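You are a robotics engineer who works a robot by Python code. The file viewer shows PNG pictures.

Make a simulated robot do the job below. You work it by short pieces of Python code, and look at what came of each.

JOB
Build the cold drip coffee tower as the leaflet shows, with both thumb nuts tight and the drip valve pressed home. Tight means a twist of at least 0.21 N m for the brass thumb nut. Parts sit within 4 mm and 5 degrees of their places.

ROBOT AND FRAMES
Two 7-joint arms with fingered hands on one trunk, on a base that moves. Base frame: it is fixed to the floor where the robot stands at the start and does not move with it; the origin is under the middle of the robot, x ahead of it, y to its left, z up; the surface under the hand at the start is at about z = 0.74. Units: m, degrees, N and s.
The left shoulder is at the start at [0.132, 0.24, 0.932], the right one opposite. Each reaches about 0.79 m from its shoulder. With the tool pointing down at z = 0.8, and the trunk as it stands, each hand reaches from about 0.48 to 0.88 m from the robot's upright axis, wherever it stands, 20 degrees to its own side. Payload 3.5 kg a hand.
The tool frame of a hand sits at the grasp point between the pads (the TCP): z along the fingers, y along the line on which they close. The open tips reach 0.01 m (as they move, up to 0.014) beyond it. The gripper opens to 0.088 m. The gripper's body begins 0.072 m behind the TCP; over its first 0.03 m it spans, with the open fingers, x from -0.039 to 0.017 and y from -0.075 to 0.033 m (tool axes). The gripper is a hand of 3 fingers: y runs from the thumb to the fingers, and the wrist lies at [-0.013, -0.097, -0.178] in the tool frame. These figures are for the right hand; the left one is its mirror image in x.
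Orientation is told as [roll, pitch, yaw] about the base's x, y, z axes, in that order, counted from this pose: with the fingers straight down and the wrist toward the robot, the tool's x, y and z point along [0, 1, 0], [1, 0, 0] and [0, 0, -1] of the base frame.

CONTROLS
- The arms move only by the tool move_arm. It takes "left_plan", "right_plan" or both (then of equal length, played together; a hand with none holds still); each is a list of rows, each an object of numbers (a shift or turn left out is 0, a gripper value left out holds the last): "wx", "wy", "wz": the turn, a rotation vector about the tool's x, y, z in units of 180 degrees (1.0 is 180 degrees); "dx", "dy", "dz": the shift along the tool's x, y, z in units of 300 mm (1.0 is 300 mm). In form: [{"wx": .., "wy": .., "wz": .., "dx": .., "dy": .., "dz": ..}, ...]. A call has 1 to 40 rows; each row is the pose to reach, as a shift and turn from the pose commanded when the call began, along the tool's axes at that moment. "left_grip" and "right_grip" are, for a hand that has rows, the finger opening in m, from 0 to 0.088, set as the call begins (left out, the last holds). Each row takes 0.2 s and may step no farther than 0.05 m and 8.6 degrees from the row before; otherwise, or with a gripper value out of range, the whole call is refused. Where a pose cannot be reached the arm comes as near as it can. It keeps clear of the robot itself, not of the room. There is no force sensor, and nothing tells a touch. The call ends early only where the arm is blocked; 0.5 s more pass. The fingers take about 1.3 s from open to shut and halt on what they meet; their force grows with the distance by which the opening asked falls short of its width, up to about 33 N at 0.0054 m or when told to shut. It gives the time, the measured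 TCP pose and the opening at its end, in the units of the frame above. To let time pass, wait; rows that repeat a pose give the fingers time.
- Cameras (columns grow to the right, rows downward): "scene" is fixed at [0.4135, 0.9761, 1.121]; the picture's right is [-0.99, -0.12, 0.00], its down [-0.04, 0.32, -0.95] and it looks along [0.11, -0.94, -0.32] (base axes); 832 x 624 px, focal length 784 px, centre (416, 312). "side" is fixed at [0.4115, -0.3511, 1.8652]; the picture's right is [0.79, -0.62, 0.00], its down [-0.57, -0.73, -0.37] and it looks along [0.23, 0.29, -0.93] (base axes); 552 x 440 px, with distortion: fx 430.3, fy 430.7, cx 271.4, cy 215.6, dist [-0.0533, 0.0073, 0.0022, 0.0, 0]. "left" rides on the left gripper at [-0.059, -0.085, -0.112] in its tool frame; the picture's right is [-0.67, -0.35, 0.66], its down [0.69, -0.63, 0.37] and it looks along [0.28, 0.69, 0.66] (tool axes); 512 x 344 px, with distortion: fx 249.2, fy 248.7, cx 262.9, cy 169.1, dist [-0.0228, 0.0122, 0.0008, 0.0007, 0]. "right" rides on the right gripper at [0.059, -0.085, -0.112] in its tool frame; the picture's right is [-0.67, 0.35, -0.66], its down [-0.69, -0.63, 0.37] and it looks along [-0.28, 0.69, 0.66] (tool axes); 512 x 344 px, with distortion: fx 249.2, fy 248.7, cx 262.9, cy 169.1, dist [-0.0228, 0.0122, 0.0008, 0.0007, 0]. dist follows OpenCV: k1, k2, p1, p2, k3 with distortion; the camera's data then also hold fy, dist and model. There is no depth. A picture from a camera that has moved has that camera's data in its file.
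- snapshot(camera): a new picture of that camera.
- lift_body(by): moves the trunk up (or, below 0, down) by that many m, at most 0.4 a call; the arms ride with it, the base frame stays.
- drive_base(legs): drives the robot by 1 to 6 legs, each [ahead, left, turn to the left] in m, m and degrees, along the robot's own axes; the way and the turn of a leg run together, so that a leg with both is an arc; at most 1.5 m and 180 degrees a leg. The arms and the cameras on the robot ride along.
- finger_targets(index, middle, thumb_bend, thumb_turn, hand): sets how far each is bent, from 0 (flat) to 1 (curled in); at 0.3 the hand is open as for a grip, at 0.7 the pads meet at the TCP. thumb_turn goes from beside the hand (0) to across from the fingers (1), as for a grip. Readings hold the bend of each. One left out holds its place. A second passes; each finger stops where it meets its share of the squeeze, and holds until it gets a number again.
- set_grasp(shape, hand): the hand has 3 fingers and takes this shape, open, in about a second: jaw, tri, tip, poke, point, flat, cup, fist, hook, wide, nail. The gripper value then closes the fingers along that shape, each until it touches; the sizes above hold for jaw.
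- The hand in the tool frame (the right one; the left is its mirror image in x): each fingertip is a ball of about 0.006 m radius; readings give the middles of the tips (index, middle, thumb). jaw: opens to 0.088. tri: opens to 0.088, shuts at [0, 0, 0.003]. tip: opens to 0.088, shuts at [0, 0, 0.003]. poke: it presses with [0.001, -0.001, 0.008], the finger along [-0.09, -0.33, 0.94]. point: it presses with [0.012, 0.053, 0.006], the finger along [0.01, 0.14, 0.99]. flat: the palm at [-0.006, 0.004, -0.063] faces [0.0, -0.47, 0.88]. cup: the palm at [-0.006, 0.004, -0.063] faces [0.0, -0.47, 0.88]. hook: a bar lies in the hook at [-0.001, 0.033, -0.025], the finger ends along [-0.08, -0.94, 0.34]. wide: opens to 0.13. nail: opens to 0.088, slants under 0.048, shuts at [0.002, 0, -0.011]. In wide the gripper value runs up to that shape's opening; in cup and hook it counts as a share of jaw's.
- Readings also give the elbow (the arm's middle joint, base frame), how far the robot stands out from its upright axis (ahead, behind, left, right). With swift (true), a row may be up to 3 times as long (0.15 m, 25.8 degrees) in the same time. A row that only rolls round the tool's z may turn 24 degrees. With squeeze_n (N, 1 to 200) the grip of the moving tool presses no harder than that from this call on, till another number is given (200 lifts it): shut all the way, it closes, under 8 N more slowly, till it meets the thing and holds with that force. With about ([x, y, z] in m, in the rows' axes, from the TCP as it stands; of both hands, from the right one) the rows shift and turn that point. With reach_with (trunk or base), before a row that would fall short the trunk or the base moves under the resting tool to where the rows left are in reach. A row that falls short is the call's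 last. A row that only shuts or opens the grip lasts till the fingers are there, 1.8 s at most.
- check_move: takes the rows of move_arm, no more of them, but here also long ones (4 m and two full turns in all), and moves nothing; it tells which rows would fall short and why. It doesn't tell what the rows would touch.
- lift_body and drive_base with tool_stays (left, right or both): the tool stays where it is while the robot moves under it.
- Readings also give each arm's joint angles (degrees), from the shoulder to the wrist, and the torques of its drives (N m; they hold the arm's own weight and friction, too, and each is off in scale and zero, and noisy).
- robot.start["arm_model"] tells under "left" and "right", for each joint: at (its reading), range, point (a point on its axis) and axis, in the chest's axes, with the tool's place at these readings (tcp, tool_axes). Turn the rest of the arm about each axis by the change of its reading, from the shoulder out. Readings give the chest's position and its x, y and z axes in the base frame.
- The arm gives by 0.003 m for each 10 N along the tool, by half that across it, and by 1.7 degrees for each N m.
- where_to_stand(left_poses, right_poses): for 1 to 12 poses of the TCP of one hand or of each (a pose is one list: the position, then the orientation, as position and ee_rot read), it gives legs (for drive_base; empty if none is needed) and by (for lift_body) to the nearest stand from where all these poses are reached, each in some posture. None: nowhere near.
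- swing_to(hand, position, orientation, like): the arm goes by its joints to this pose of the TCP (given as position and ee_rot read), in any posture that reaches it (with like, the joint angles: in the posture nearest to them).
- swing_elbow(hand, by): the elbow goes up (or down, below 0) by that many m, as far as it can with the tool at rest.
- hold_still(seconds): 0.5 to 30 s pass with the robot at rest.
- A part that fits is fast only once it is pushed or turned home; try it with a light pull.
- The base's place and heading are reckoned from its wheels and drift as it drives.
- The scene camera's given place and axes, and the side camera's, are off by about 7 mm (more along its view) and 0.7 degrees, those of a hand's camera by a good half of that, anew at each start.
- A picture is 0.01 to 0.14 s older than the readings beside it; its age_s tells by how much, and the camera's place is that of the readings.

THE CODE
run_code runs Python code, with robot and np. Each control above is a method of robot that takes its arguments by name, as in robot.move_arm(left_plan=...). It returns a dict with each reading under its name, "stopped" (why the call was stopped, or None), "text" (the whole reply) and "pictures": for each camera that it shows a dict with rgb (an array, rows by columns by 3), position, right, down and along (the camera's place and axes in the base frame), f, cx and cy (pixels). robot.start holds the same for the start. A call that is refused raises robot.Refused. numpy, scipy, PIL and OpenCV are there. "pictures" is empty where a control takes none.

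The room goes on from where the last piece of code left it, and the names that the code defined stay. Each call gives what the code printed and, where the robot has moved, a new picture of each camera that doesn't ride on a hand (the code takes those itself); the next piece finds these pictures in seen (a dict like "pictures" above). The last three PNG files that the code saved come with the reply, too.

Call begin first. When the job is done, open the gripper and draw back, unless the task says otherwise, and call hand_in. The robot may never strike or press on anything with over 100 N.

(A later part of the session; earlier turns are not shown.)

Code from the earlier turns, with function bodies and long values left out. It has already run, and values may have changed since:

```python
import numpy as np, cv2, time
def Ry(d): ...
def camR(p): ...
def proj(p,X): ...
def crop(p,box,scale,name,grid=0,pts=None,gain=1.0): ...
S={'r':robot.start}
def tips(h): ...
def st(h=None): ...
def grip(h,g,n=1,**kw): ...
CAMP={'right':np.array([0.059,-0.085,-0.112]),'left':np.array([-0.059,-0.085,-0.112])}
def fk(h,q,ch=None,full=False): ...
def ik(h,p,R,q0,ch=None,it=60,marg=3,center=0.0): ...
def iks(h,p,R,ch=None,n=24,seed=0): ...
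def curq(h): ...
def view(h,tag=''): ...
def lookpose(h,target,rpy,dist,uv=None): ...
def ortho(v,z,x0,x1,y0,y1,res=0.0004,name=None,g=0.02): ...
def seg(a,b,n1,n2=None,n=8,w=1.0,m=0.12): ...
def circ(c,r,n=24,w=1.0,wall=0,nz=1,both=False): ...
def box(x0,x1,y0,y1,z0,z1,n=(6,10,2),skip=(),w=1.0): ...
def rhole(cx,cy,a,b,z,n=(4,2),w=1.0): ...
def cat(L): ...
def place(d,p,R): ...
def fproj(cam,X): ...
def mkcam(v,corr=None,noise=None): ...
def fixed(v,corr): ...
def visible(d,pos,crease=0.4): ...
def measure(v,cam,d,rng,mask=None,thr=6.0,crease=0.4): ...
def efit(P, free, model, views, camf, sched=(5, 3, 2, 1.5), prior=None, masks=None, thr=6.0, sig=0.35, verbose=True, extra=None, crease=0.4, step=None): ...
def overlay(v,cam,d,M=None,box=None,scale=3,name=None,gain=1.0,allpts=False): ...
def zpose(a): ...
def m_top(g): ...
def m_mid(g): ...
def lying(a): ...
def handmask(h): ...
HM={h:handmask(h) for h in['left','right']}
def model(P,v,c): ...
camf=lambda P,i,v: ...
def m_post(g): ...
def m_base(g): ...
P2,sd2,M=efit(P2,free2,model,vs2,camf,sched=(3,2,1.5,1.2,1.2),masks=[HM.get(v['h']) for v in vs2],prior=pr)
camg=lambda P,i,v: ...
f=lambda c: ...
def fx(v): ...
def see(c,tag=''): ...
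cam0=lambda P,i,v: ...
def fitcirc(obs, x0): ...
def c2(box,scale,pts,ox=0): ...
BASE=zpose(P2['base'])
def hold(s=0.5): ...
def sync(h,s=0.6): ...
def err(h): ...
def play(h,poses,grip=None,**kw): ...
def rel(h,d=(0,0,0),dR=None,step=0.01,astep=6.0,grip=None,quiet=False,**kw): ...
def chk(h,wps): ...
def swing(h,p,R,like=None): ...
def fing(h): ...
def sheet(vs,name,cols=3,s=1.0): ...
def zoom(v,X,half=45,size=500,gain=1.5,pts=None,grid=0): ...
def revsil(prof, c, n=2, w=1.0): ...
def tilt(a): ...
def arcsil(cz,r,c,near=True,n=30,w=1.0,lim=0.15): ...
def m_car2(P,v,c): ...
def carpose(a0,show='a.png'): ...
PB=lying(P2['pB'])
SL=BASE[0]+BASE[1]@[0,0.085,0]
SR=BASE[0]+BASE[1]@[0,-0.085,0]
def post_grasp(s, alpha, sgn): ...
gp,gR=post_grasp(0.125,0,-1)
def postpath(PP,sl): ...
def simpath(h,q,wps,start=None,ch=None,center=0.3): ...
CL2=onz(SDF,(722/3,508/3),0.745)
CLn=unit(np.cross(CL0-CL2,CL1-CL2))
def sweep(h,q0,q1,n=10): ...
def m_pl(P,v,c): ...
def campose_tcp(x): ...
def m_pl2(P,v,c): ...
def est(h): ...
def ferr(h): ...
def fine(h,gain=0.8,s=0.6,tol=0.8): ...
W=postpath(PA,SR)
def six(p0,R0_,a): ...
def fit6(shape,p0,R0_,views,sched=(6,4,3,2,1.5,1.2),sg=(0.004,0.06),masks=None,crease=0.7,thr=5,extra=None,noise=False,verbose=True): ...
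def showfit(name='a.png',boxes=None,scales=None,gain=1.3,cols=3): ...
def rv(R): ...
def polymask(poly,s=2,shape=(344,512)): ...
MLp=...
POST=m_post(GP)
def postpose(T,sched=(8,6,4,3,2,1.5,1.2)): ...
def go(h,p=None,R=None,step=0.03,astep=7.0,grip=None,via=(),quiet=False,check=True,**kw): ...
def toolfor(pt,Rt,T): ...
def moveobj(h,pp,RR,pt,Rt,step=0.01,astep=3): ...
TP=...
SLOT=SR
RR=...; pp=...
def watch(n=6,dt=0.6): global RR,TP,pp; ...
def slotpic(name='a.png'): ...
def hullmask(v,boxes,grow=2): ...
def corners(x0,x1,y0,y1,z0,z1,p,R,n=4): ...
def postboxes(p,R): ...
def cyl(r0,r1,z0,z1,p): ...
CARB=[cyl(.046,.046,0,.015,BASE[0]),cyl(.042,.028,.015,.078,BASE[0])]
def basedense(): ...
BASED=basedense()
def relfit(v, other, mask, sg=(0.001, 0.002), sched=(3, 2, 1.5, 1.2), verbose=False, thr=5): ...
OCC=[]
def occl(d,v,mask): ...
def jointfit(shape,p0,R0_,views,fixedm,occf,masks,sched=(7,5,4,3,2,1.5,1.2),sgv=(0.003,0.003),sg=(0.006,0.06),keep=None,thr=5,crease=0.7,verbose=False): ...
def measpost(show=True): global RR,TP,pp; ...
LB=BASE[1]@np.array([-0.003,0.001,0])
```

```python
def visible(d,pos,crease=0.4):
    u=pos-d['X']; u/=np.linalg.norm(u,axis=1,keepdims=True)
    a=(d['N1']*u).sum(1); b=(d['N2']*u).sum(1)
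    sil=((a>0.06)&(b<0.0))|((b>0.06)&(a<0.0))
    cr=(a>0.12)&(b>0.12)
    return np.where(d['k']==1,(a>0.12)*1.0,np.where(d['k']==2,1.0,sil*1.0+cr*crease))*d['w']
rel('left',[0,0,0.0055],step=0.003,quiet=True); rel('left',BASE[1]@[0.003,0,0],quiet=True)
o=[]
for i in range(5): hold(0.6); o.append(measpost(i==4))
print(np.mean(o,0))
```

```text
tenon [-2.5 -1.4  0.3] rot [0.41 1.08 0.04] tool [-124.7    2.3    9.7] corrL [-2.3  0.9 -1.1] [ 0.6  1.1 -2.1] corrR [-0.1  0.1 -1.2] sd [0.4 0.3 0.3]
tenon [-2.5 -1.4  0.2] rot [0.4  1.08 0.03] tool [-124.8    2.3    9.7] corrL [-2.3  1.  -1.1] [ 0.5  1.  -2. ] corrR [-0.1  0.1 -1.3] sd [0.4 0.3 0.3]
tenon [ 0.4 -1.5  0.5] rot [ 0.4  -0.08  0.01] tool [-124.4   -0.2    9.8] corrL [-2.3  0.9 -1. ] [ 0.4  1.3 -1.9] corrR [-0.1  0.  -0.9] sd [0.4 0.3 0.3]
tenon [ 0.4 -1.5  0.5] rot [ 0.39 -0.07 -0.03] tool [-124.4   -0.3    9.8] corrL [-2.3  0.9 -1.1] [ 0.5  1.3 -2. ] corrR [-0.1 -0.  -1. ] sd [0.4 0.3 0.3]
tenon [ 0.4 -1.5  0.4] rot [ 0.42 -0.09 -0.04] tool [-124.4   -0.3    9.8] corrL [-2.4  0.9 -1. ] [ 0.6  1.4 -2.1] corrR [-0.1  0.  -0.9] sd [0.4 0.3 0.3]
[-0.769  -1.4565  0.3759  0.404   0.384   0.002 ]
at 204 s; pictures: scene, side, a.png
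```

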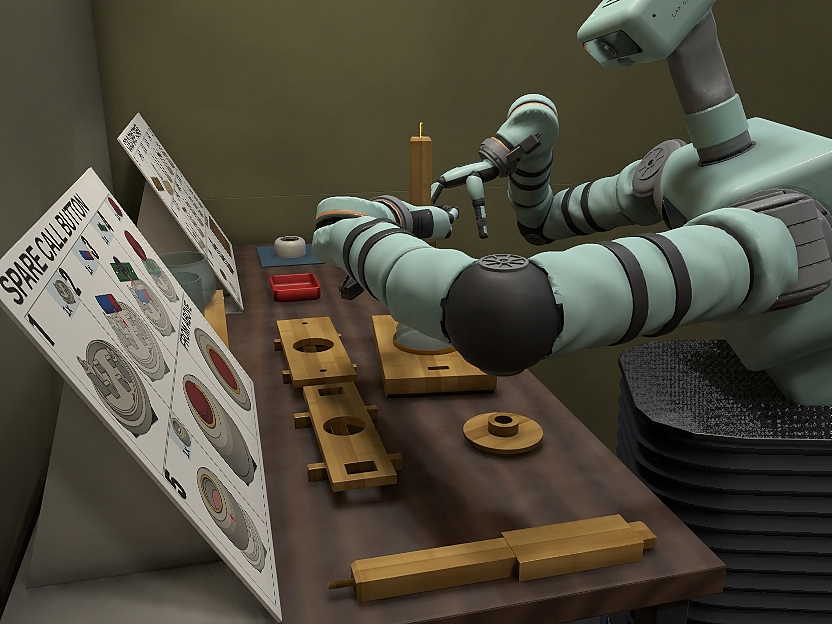

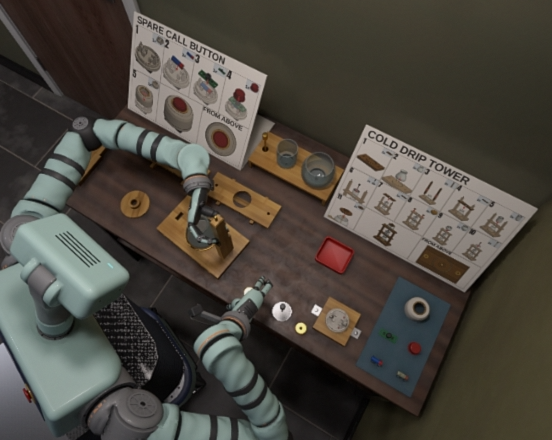

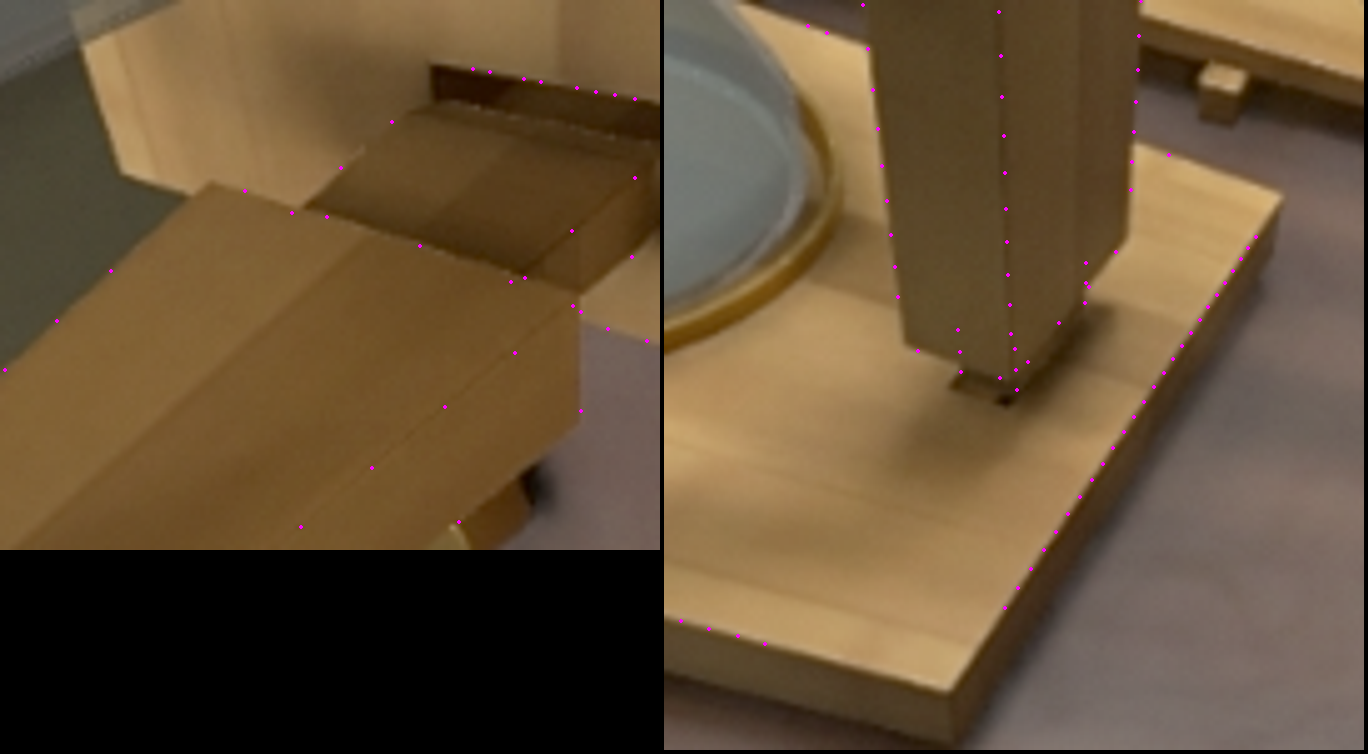

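```python
LB=S['lb']
rel('left',BASE[1]@[0.0003,0.0013,-0.0005],quiet=True); rel('left',[0,0,-0.004],step=0.002,quiet=True); hold(); m=measpost(False)
if m[2]<-2:
    rel('left',[0,0,-0.007],step=0.002,quiet=True); hold(); m=measpost(False)
    if m[2]<-8:
        rel('left',[0,0,-0.0175-m[2]/1000],step=0.002,quiet=True); hold()
m=measpost(); print(ferr('left'))
```

```text
tenon [ 0.4  0.1 -3.3] rot [ 0.45 -0.08 -0.02] tool [-124.3   -0.1    9.6] corrL [-2.4  1.6 -1.2] [ 0.3  0.1 -1. ] corrR [ 0.  -0.3 -0.9] sd [0.4 0.4 0.4]
tenon [  0.9   0.  -10.9] rot [ 0.4  -0.15 -0.12] tool [-124.5   -0.4    9.4] corrL [-1.7  0.2 -0.4] [-0.8  0.3 -1.6] corrR [-0.1 -0.1 -1.1] sd [0.5 0.4 0.3]
tenon [  0.8   0.  -17.4] rot [ 0.51  0.09 -0.04] tool [-124.1    0.2    9.6] corrL [-1.8  1.1 -1.2] [-0.1  0.3 -1.1] corrR [-0.1 -0.2 -0.9] sd [0.7 0.7 0.4]
(array([ 1. , -0.5, -0.7]), array([ 0.4 , -0.11,  0.26]))
at 209 s; pictures: scene, side, a.png
```

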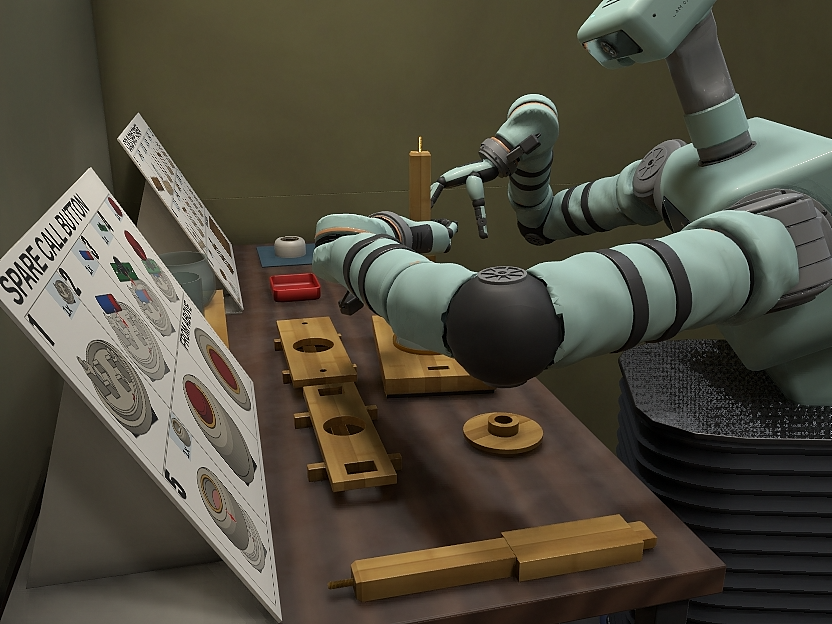

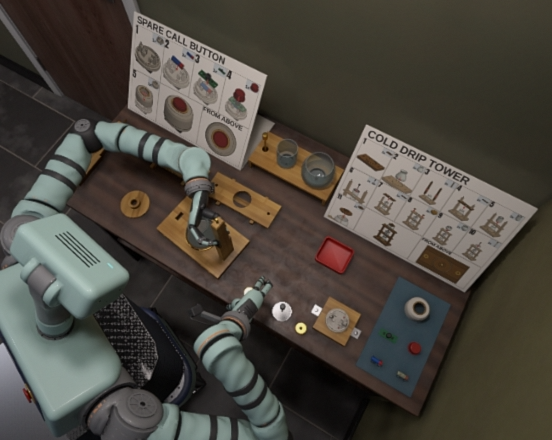

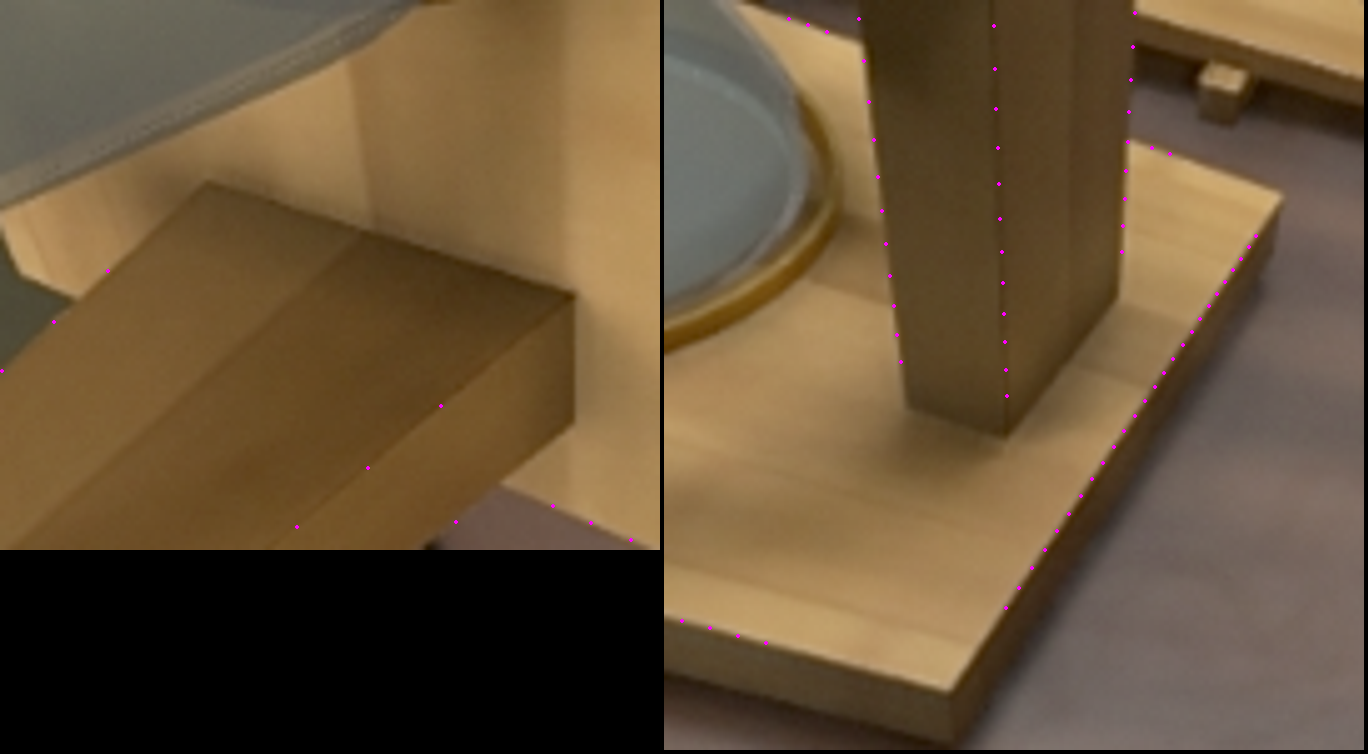

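```python
rel('left',[0,0,-0.0035],step=0.0015,quiet=True); hold(); m=measpost(False); print(ferr('left'))
rel('left',[0,0,0.003],step=0.0015,quiet=True)
grip('left',0.05,n=5); fing('left')
rel('left',BASE[1]@[0,0.04,0.004],step=0.008); rel('left',BASE[1]@[0,0.06,0.12],step=0.02)
go('left',*W[3]); 
vr=see('right'); s=see('scene')
pR,RRr=jointfit(POST,SR,BASE[1],[vr,s],place(BASED,*BASE),lambda p,R: postboxes(p,R)+CARB,[HM['right'],None],keep=lambda X:X[:,2]>BASE[0][2]+0.001,sgv=(0.001,0.002),sched=(3,2.5,2,1.5,1.2))
print(BASE[1].T@(pR-SR)*1000,rv(BASE[1].T@RRr)); showfit(boxes=[(0,0,256,300),(340,120,520,400)],scales=[2.5,2.7])
```

```text
tenon [  0.7  -0.2 -17.5] rot [ 0.01 -0.17 -0.03] tool [-123.1   -0.5   10. ] corrL [-2.3  0.6 -1. ] [ 0.1  0.2 -1.3] corrR [-0.1 -0.1 -0.9] sd [0.7 0.7 0.4]
(array([0.7, 0.8, 1.6]), array([ 0.25, -0.11,  0.31]))
  gap 0.0486 bend [0.48, 0.48, 0.48, 1.0] tips [[-0.0047, 0.031, 0.003], [0.0091, 0.0307, 0.0031], [0.0001, -0.0312, 0.0037]]
[ 0.2987 -0.3988  0.1407] [ 0.11  0.12 -0.04]
at 219 s; pictures: scene, side, a.png
```

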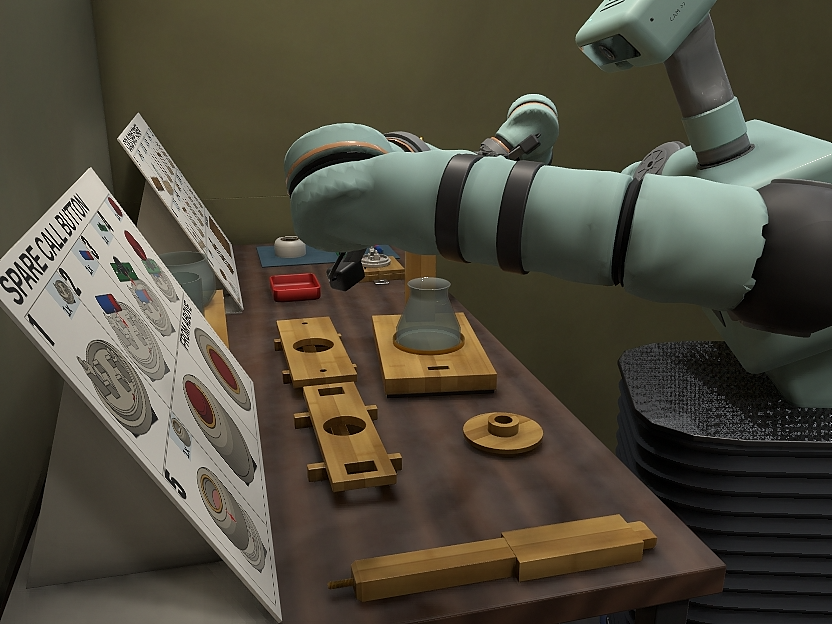

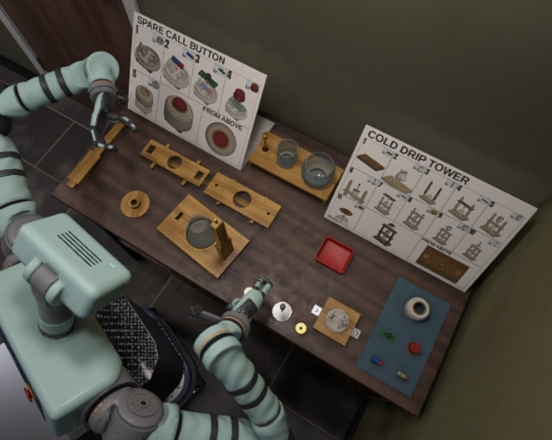

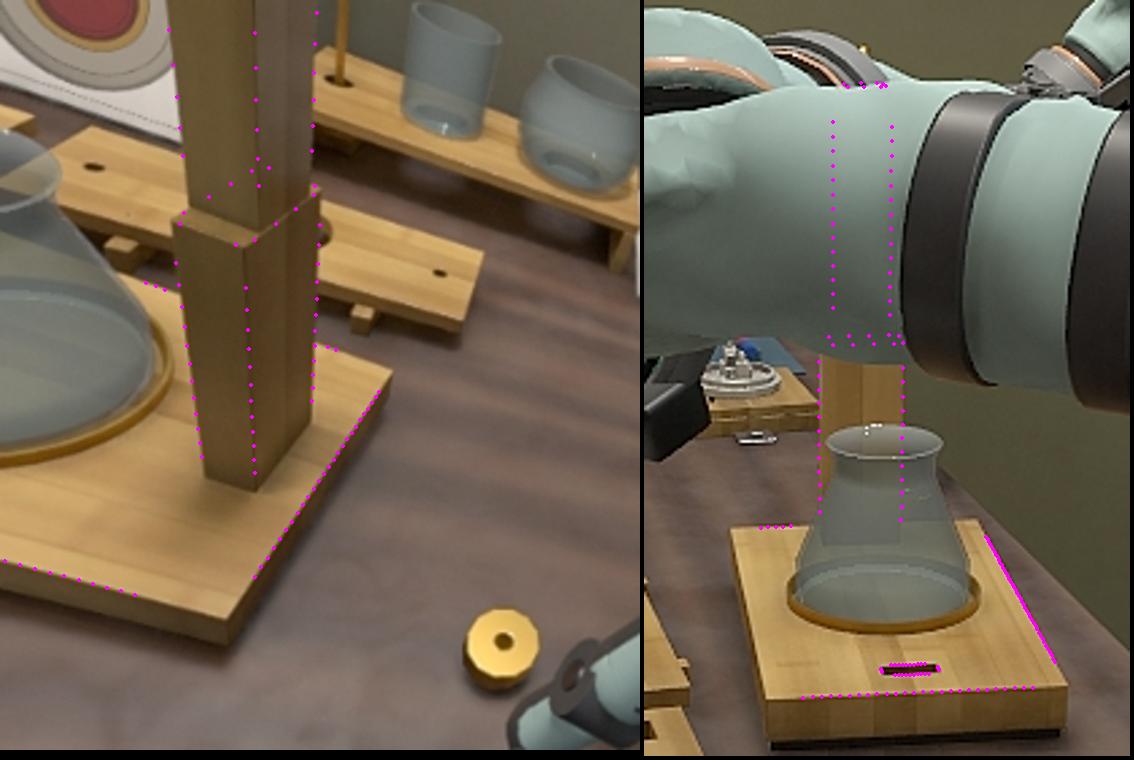

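```python
W=postpath(PB,SL)
q=curq('left')
for p,R in W[4:]:
    q,e=ik('left',p,R,q); _,_,pts,_=fk('left',q,None,True); print(np.round(q),'leaflet dist of joints',np.round((pts[3:]-CL2)@CLn,3),'z',np.round(pts[3:,2],3))
g,Rk=W[1]
go('left',*W[2]); go('left',g+[0,0,0.025],Rk,step=0.02,grip=0.045); fine('left'); st('left')
v=see('left'); s=see('scene')
Q,sdq,M=efit(dict(a=P2['pB']+[0.0007,0,0,0]),dict(a=[0.002,0.002,0.0005,0.01]),m_pl,[v],cam0,sched=(3,2,1.5)); print((Q['a']-P2['pB'])*1000)
sheet([overlay(v,mkcam(v),m_pl(Q,0,0),box=(0,0,512,344),scale=1.6),zoom(s,g,80,550,pts=tips('left'))],'a.png')
```

```text
[ 92.  92. -52. 106. -17.  89. -18.] leaflet dist of joints [0.352 0.299 0.227 0.26 ] z [0.99  1.008 1.035 1.035]
[ 78.  88. -58. 108. -22.  88. -35.] leaflet dist of joints [0.329 0.261 0.163 0.196] z [0.949 0.935 0.905 0.905]
[ 74.  95. -57. 106. -24.  99. -43.] leaflet dist of joints [0.357 0.28  0.158 0.191] z [0.966 0.947 0.905 0.905]
[ 88.  99. -48. 102. -18. 100. -22.] leaflet dist of joints [0.38  0.322 0.232 0.265] z [1.002 1.024 1.055 1.055]
  fine [0.2 1.1 0.3] [ 0.06 -0.25  0.02] -> [-1.5  0.3 -0.8] [ 0.05 -0.24  0.01]
left p [0.4145, 0.477, 0.7776] rpy [0.2, 0.0, -68.8] gap 0.0456 jaw bend [0.5, 0.5, 0.48, 1.0] 
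   q [61.3, 129.4, -69.1, 103.5, -36.0, 70.9, 58.5] tq [2.36, 9.37, 4.17, -2.31, 0.34, 0.27, -0.02] elb [0.1412, 0.4965, 1.0865]
   t 226.5 base [-0.0024, -0.0062, -0.2] chest [0.0985, 0.0008, 0.9475]
n 85 med|r| 0.122 inl 0.94
[-0.7879  1.4422 -1.2165 -1.8418]
at 226 s; pictures: scene, side, a.png
```

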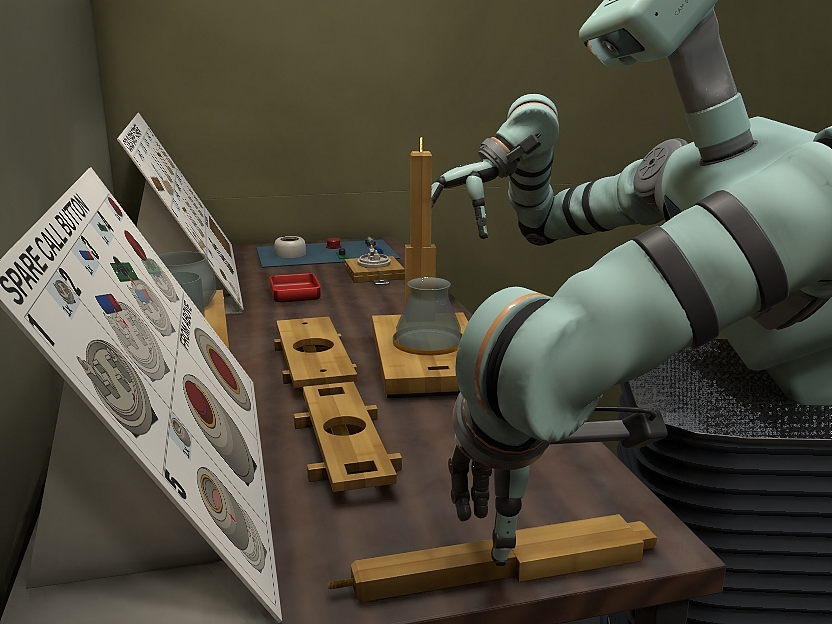

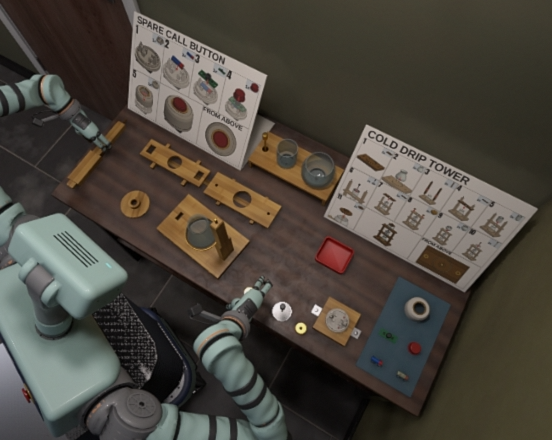

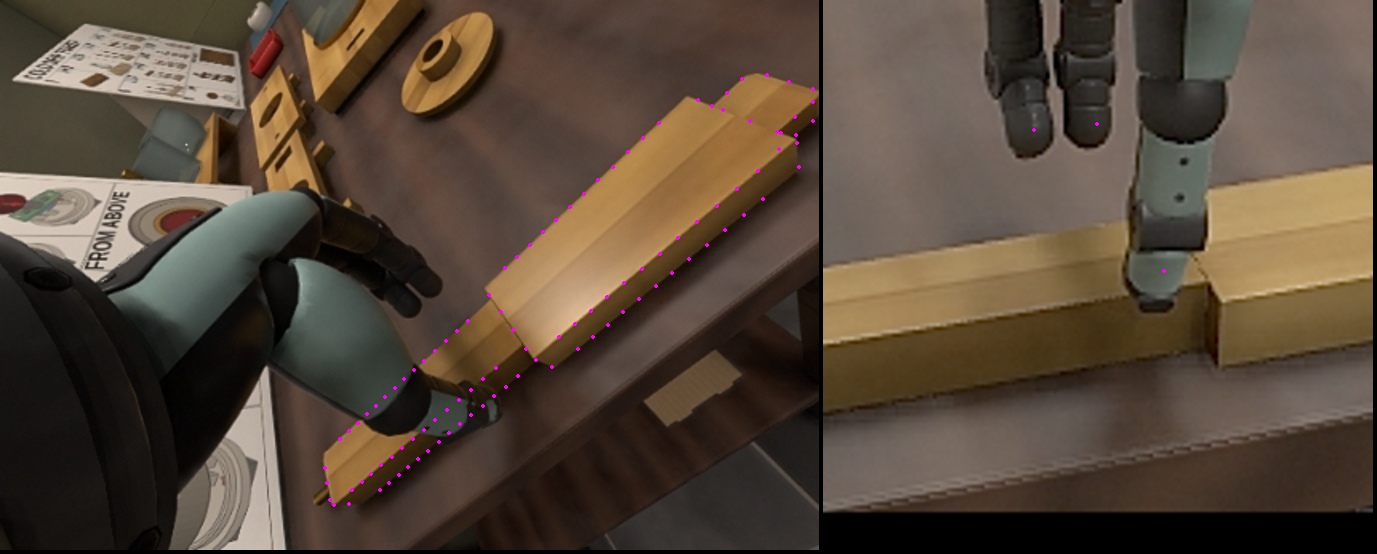

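```python
PB=lying(Q['a']+[0,0,0.0008,0]); W=postpath(PB,SL); g,Rk=W[1]
go('left',g,Rk,step=0.006,grip=0.04); hold(0.5); print(ferr('left'))
grip('left',0.03,n=3); grip('left',0.0225,n=5); fing('left')
rel('left',[0,0,0.015],step=0.005); SLOT=SL
TP=(np.array([-0.1246,0.0009,0.011]),Ry(3.5)@gR.T)
o=watch(5)
```

```text
(array([-0.9,  1.2,  0.4]), array([ 0.05, -0.16,  0.1 ]))
  gap 0.024 bend [0.6, 0.59, 0.59, 1.0] tips [[-0.0055, 0.0169, 0.0028], [0.0093, 0.0181, 0.0029], [-0.0007, -0.0178, 0.0024]]
gap 0.0209 tenon [-127.1  320.1  -21.7] rot [61.3  69.92 78.65] tool [-123.1    0.    19.6] [ 0.46  6.48 -0.22] dz -0.2
gap 0.0223 tenon [-127.2  319.9  -21.5] rot [61.76 69.76 79.22] tool [-123.2    0.2   19.4] [ 1.18  6.45 -0.37] dz -0.2
gap 0.0223 tenon [-127.2  319.9  -21.5] rot [61.77 69.76 79.23] tool [-123.2    0.2   19.4] [ 1.14  6.45 -0.37] dz -0.2
gap 0.0223 tenon [-127.2  319.9  -21.4] rot [61.82 69.75 79.24] tool [-123.2    0.2   19.3] [ 1.18  6.43 -0.36] dz -0.2
gap 0.0223 tenon [-127.2  319.9  -21.5] rot [61.79 69.75 79.24] tool [-123.2    0.2   19.4] [ 1.16  6.45 -0.37] dz -0.2
at 236 s; pictures: scene, side
```

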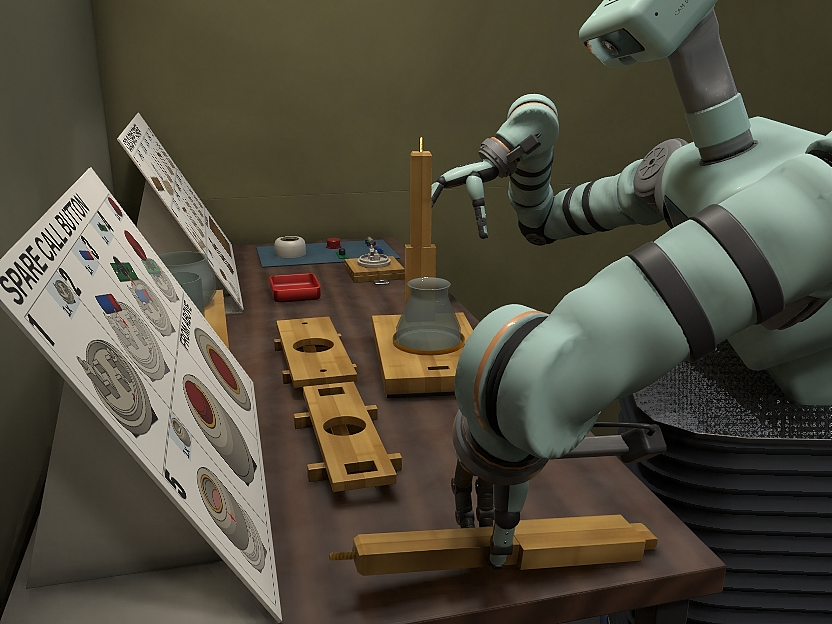

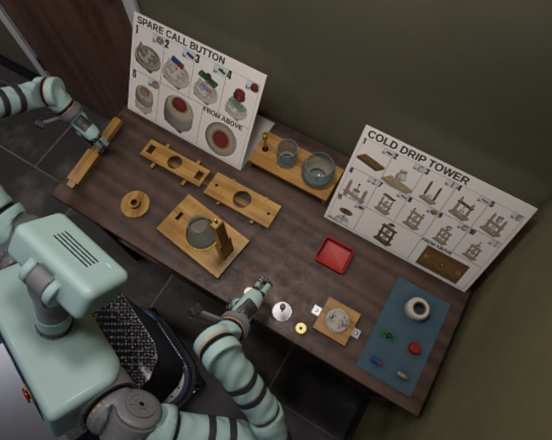

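```python
rel('left',[0,0,-0.015],step=0.004); grip('left',0.03,n=4); grip('left',0.0195,n=6); hold(); fing('left')
rel('left',[0,0,0.025],step=0.005)
TP=(np.array([-0.1246,0.0009,0.011]),Ry(3.5)@gR.T)
o=watch(6)
```

```text
gap 0.0209 bend [0.61, 0.6, 0.6, 1.0] tips [[-0.0054, 0.0156, 0.0028], [0.0087, 0.017, 0.0038], [-0.0001, -0.0167, 0.0026]]
gap 0.0205 tenon [-128.6  318.4   -4.2] rot [64.75 70.96 75.54] tool [-124.8    1.2   13.3] [0.57 3.23 1.91] dz -0.1
gap 0.0218 tenon [-128.5  317.2   -5.4] rot [62.12 70.65 75.85] tool [-124.9    2.2   13.9] [-0.84  4.97  1.26] dz -0.1
gap 0.0203 tenon [-128.1  314.6   -7. ] rot [59.3  70.59 78.15] tool [-124.9    4.2   15. ] [-1.18  7.09 -0.84] dz -0.0
gap 0.0212 tenon [-127.9  314.2   -7.7] rot [59.6  70.11 79.26] tool [-124.9    4.4   15.5] [-0.17  7.48 -1.15] dz -0.1
gap 0.0209 tenon [-127.8  315.5   -8.2] rot [60.09 69.34 80.34] tool [-124.7    3.3   16. ] [ 0.89  7.92 -1.25] dz -0.0
gap 0.0199 tenon [-127.9  314.5   -8.2] rot [61.14 69.26 81.05] tool [-124.8    4.1   16. ] [ 2.04  7.55 -1.37] dz -0.0
at 246 s; pictures: scene, side
```

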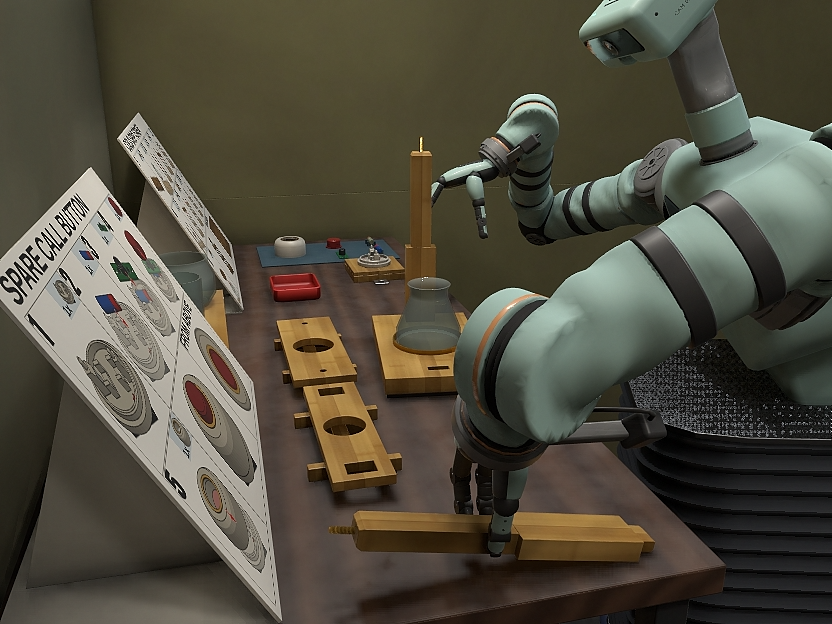

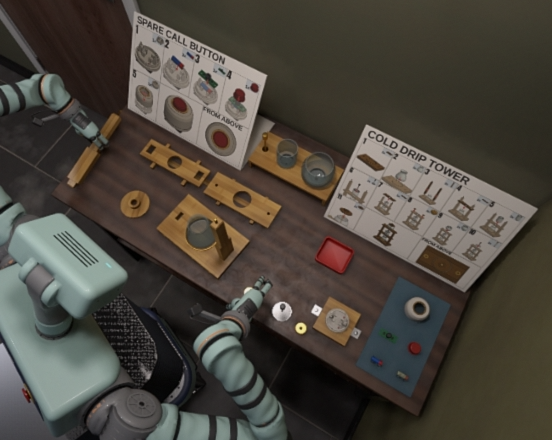

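```python
rel('left',[0,0,-0.024],step=0.004); grip('left',0.04,n=5); rel('left',[0,0,0.02]); hold()
v=see('left'); Q,sdq,M=efit(dict(a=Q['a']),dict(a=[0.003,0.003,0.0005,0.03]),m_pl,[v],cam0,sched=(8,6,4,3,2,1.5)); print((Q['a']-P2['pB'])*1000)
PB=lying(np.r_[Q['a'][:2],0.7484,Q['a'][3]]); gp=np.array([0,0.0042,0.119]); W=postpath(PB,SL); g,Rk=W[1]
go('left',g+[0,0,0.015],Rk); go('left',g,Rk,step=0.005); hold(); print(ferr('left'))
grip('left',0.03,n=3); grip('left',0.0217,n=6); hold(); fing('left')
rel('left',[0,0,0.025],step=0.005)
TP=(np.array([-0.119,0.0009,0.011]),Ry(3.5)@gR.T)
o=watch(5); showfit()
```

```text
n 87 med|r| 0.114 inl 0.91
[ 0.4176  3.672  -1.1716 -0.1386]
(array([ 0. , -0.1, -0.5]), array([-0.02,  0.21,  0.07]))
  gap 0.0244 bend [0.6, 0.59, 0.6, 1.0] tips [[-0.0048, 0.0177, 0.0029], [0.0087, 0.0183, 0.0031], [0.0003, -0.0172, 0.0018]]
gap 0.0225 tenon [-128.1  317.1   -7.3] rot [58.88 70.7  79.  ] tool [-120.8    4.2   16. ] [-0.95  7.4  -1.55] dz 0.1
gap 0.0225 tenon [-128.3  316.8   -8. ] rot [59.64 70.02 79.96] tool [-121.     4.5   16.5] [ 0.24  7.63 -1.54] dz 0.1
gap 0.0225 tenon [-128.2  316.8   -8.2] rot [60.32 69.71 80.61] tool [-120.9    4.6   16.7] [ 1.12  7.58 -1.59] dz 0.1
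gap 0.0225 tenon [-128.2  317.2   -8.5] rot [60.89 69.07 81.4 ] tool [-120.9    4.2   17. ] [ 2.07  7.84 -1.57] dz 0.1
gap 0.0225 tenon [-128.1  316.7   -8.7] rot [61.56 68.8  82.2 ] tool [-120.8    4.7   17.2] [ 3.03  7.8  -1.74] dz 0.1
at 261 s; pictures: scene, side, a.png
```

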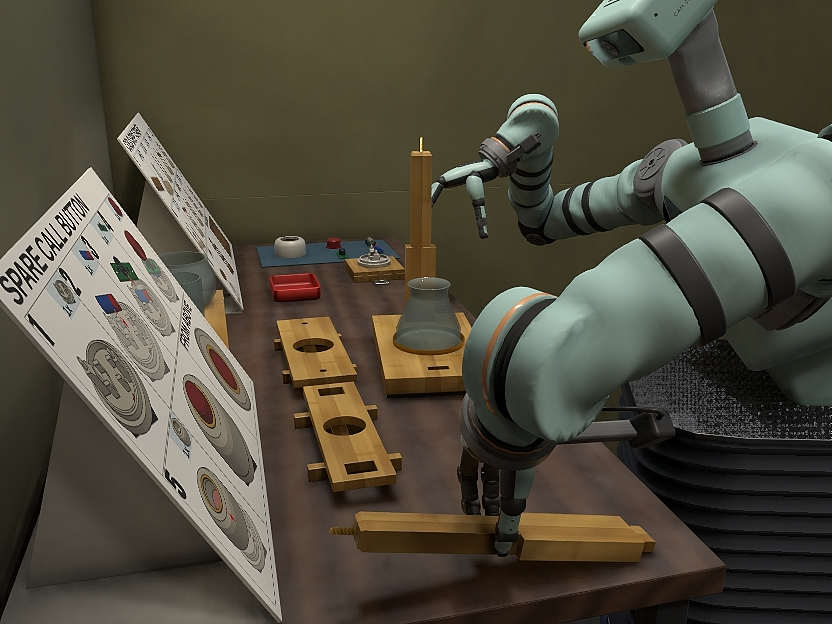

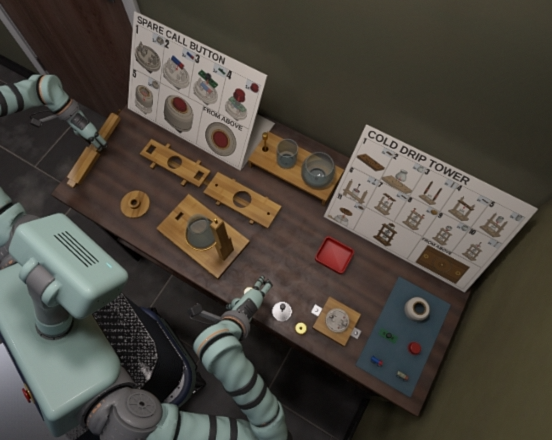

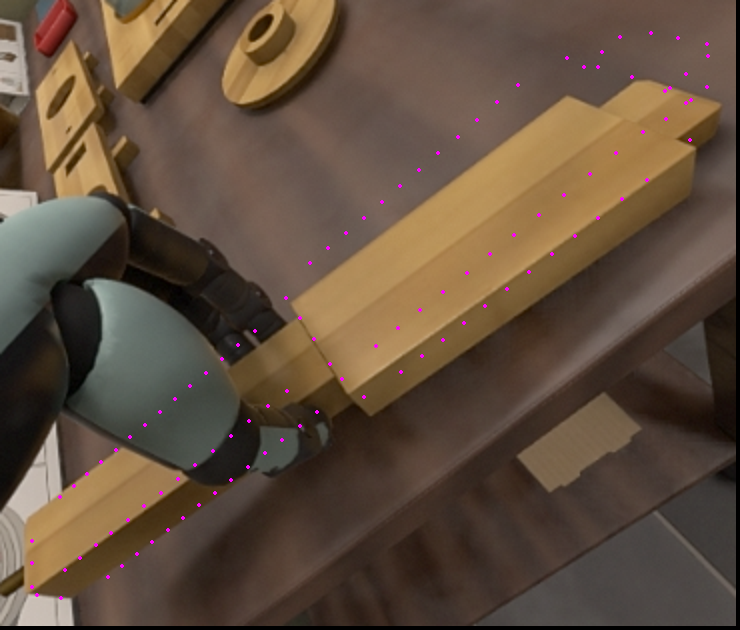

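```python
rel('left',[0,0,-0.0245],step=0.004); grip('left',0.04,n=5); rel('left',[0,0,0.02]); hold()
v=see('left'); Q,sdq,M=efit(dict(a=Q['a']),dict(a=[0.003,0.003,0.0005,0.03]),m_pl,[v],cam0,sched=(8,6,4,3,2,1.5)); print((Q['a']-P2['pB'])*1000)
PB=lying(np.r_[Q['a'][:2],0.7484,Q['a'][3]]); gp=np.array([0,0.0037,0.120]); W=postpath(PB,SL); g,Rk=W[1]
go('left',g+[0,0,0.015],Rk); go('left',g,Rk,step=0.005); hold(); print(ferr('left'))
grip('left',0.03,n=3); grip('left',0.014,n=6); hold(1); fing('left')
rel('left',[0,0,0.025],step=0.005)
TP=(np.array([-0.12,0.0009,0.009]),Ry(2.5)@gR.T)
o=watch(5); showfit()
```

```text
n 84 med|r| 0.022 inl 0.92
[ 1.0979  1.0224 -0.6447 19.4276]
(array([ 0.5, -0.1, -0.1]), array([ 0.  , -0.24, -0.07]))
  gap 0.0207 bend [0.61, 0.6, 0.6, 1.0] tips [[-0.0053, 0.0171, 0.0034], [0.0104, 0.0183, 0.003], [0.0003, -0.0147, 0.0023]]
gap 0.0206 tenon [-128.   317.7   -0.8] rot [63.13 74.15 77.24] tool [-120.6    2.3    8.3] [ 0.17  1.94 -0.44] dz -0.9
gap 0.0206 tenon [-127.9  317.7   -0.8] rot [63.16 74.16 77.21] tool [-120.6    2.3    8.3] [ 0.16  1.91 -0.42] dz -1.0
gap 0.0207 tenon [-128.   319.4   -1. ] rot [63.61 73.53 76.79] tool [-120.5    0.8    8.4] [0.28 1.97 0.32] dz -1.0
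gap 0.0204 tenon [-128.1  320.8   -1. ] rot [63.94 73.05 76.49] tool [-120.4   -0.4    8.4] [0.38 2.02 0.88] dz -1.0
gap 0.0204 tenon [-128.1  320.8   -1. ] rot [63.93 73.05 76.48] tool [-120.4   -0.4    8.4] [0.37 2.02 0.88] dz -1.0
at 277 s; pictures: scene, side, a.png
```

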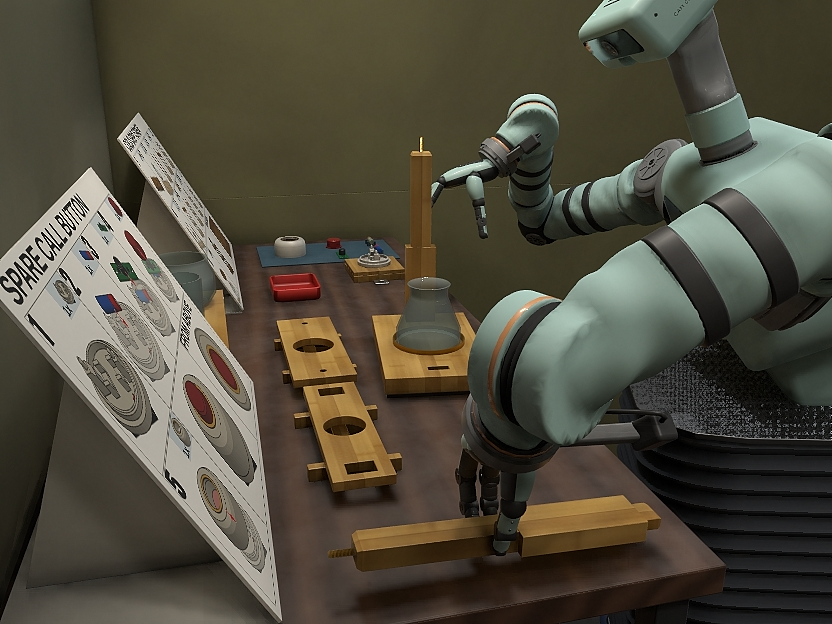

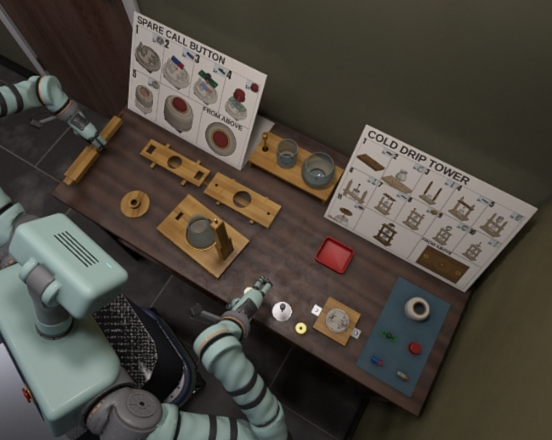

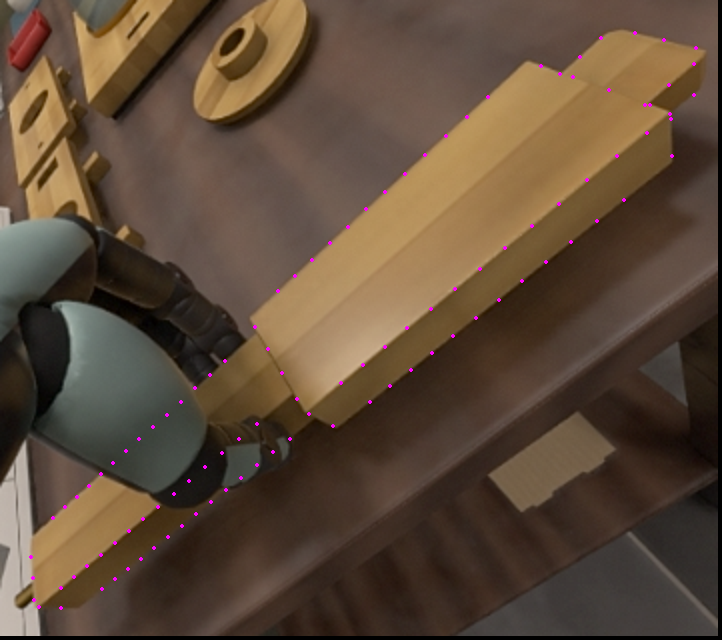

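```python
go('left',*W[2],step=0.02)
go('left',*W[3],step=0.02,astep=5); fing('left')
go('left',*W[4],step=0.02); hold(1.0); st('left')
def handpts(h,p,R,q=None):
    s=1 if h=='right' else -1
    # spheres (tool frame) that roughly cover the open hand and its camera
    L=[([0,.05,0],.016),([0,.052,-.03],.02),([0,.035,-.065],.028),([0,-.05,0],.012),([0,-.04,-.03],.014),([0,-.025,-.06],.022),([-.008*s,0,-.085],.034),([-.012*s,-.04,-.11],.036),([-.013*s,-.07,-.14],.04),([-.013*s,-.097,-.178],.05),([.064*s,-.095,-.122],.026),([.03*s,-.09,-.135],.02)]
    X=np.array([x for x,_ in L])@R.T+p; r=np.array([r for _,r in L])
    if q is not None:
        pts=fk(h,q,None,True)[2]; F=np.linspace(pts[3],pts[5],6); X=np.r_[X,F]; r=np.r_[r,[0.052]*6]
    return X,r
def segd(X,a,b):
    a=np.array(a);b=np.array(b); t=np.clip((X-a)@(b-a)/((b-a)@(b-a)),0,1); return np.linalg.norm(X-(a+t[:,None]*(b-a)),axis=1)
def clear(X,r,caps): return min(min((segd(X,a,b)-r-rr).min() for a,b,rr in caps),(X[:,2]-r-0.77).min())
caps=[(SR,SR+[0,0,.25],.022),(SL,SL+[0,0,.30],.05),(BASE[0],BASE[0]+[0,0,.05],.045),([.545,-.225,.74],[.545,-.225,.82],.02)]
def searchview(h,target,caps,n=400,dmin=0.2,dmax=0.34,minclear=0.035,score=None,seed=1,rng_=((-30,50),(-20,45),(-60,50)),top=5,mm=8):
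    rg=np.random.default_rng(seed); out=[]; q0=curq(h)
    for i in range(n):
        rpy=[rg.uniform(*x) for x in rng_]; d=rg.uniform(dmin,dmax); uv=(rg.uniform(70,210),rg.uniform(70,230))
        if h=='left': rpy[0]*=-1; rpy[2]*=-1; uv=(525-uv[0],uv[1])
        p,R=lookpose(h,target,rpy,d,uv); X,r=handpts(h,p,R)
        if clear(X,r,caps)<minclear: continue
        q,e=ik(h,p,R,q0,it=25,marg=mm)
        if e>1e-3: continue
        X,r=handpts(h,p,R,q); c=clear(X,r,caps)
        if c<minclear: continue
        cp=p+R@CAMP[h]; sc_=-d if score is None else score(cp,d)
        if sc_ is None: continue
        out.append((sc_,p,R,np.round(rpy),round(d,3),round(c,3),cp,np.round(q)))
    out.sort(key=lambda x:-x[0])
    for o in out[:top]: print(np.round(o[1],3),o[3],'d',o[4],'clear',o[5],'cam',np.round(o[6],3),o[7])
    return out
def sc1(cp,d):
    l=BASE[1].T@(cp-SL); pts=np.linspace(cp,SL,30)
    if (segd(pts,BASE[0],BASE[0]+[0,0,.06])<0.05).any() or (segd(pts,SR,SR+[0,0,.25])<0.04).any(): return None
    return -d-0.3*max(0,l[2]/d-0.7)
cand=searchview('right',SL+[0,0,0.02],caps,n=2500,score=sc1)
```

```text
gap 0.0203 bend [0.61, 0.6, 0.6, 1.0] tips [[-0.0053, 0.0171, 0.0034], [0.0095, 0.0181, 0.0034], [0.0003, -0.0147, 0.0023]]
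left p [0.4818, 0.1484, 1.0176] rpy [90.0, 0.1, -166.3] gap 0.0205 jaw bend [0.61, 0.6, 0.6, 1.0] 
   q [99.7, 93.7, -64.3, 106.9, -14.1, 89.2, -23.3] tq [9.28, 4.45, 5.7, -0.94, 0.77, 0.3, -0.07] elb [0.2891, 0.5006, 1.0096]
   t 287.9 base [-0.0024, -0.0062, -0.2] chest [0.0986, 0.0002, 0.9495]
[0.351 0.064 0.846] [  0. -17. -36.] d 0.238 clear 0.049 cam [0.294 0.179 0.928] [ 151.    7.  -85.  112. -146.  156.  -81.]
[0.338 0.112 0.839] [  0. -12. -45.] d 0.243 clear 0.047 cam [0.305 0.228 0.932] [ 150.   -0.  -83.   96. -141.  156.  -80.]
[0.361 0.069 0.828] [  8.  -9. -23.] d 0.247 clear 0.037 cam [0.283 0.148 0.933] [ 140.   15.  -81.  125. -155.  146.  -76.]
[0.338 0.118 0.855] [ -4.  -9. -59.] d 0.233 clear 0.058 cam [0.343 0.239 0.949] [ 154.   -1.  -86.   85. -129.  156.  -79.]
[0.347 0.052 0.83 ] [ 10. -12. -19.] d 0.267 clear 0.038 cam [0.258 0.124 0.931] [ 142.   15.  -81.  133. -156.  145.  -72.]
at 288 s; pictures: scene, side
```

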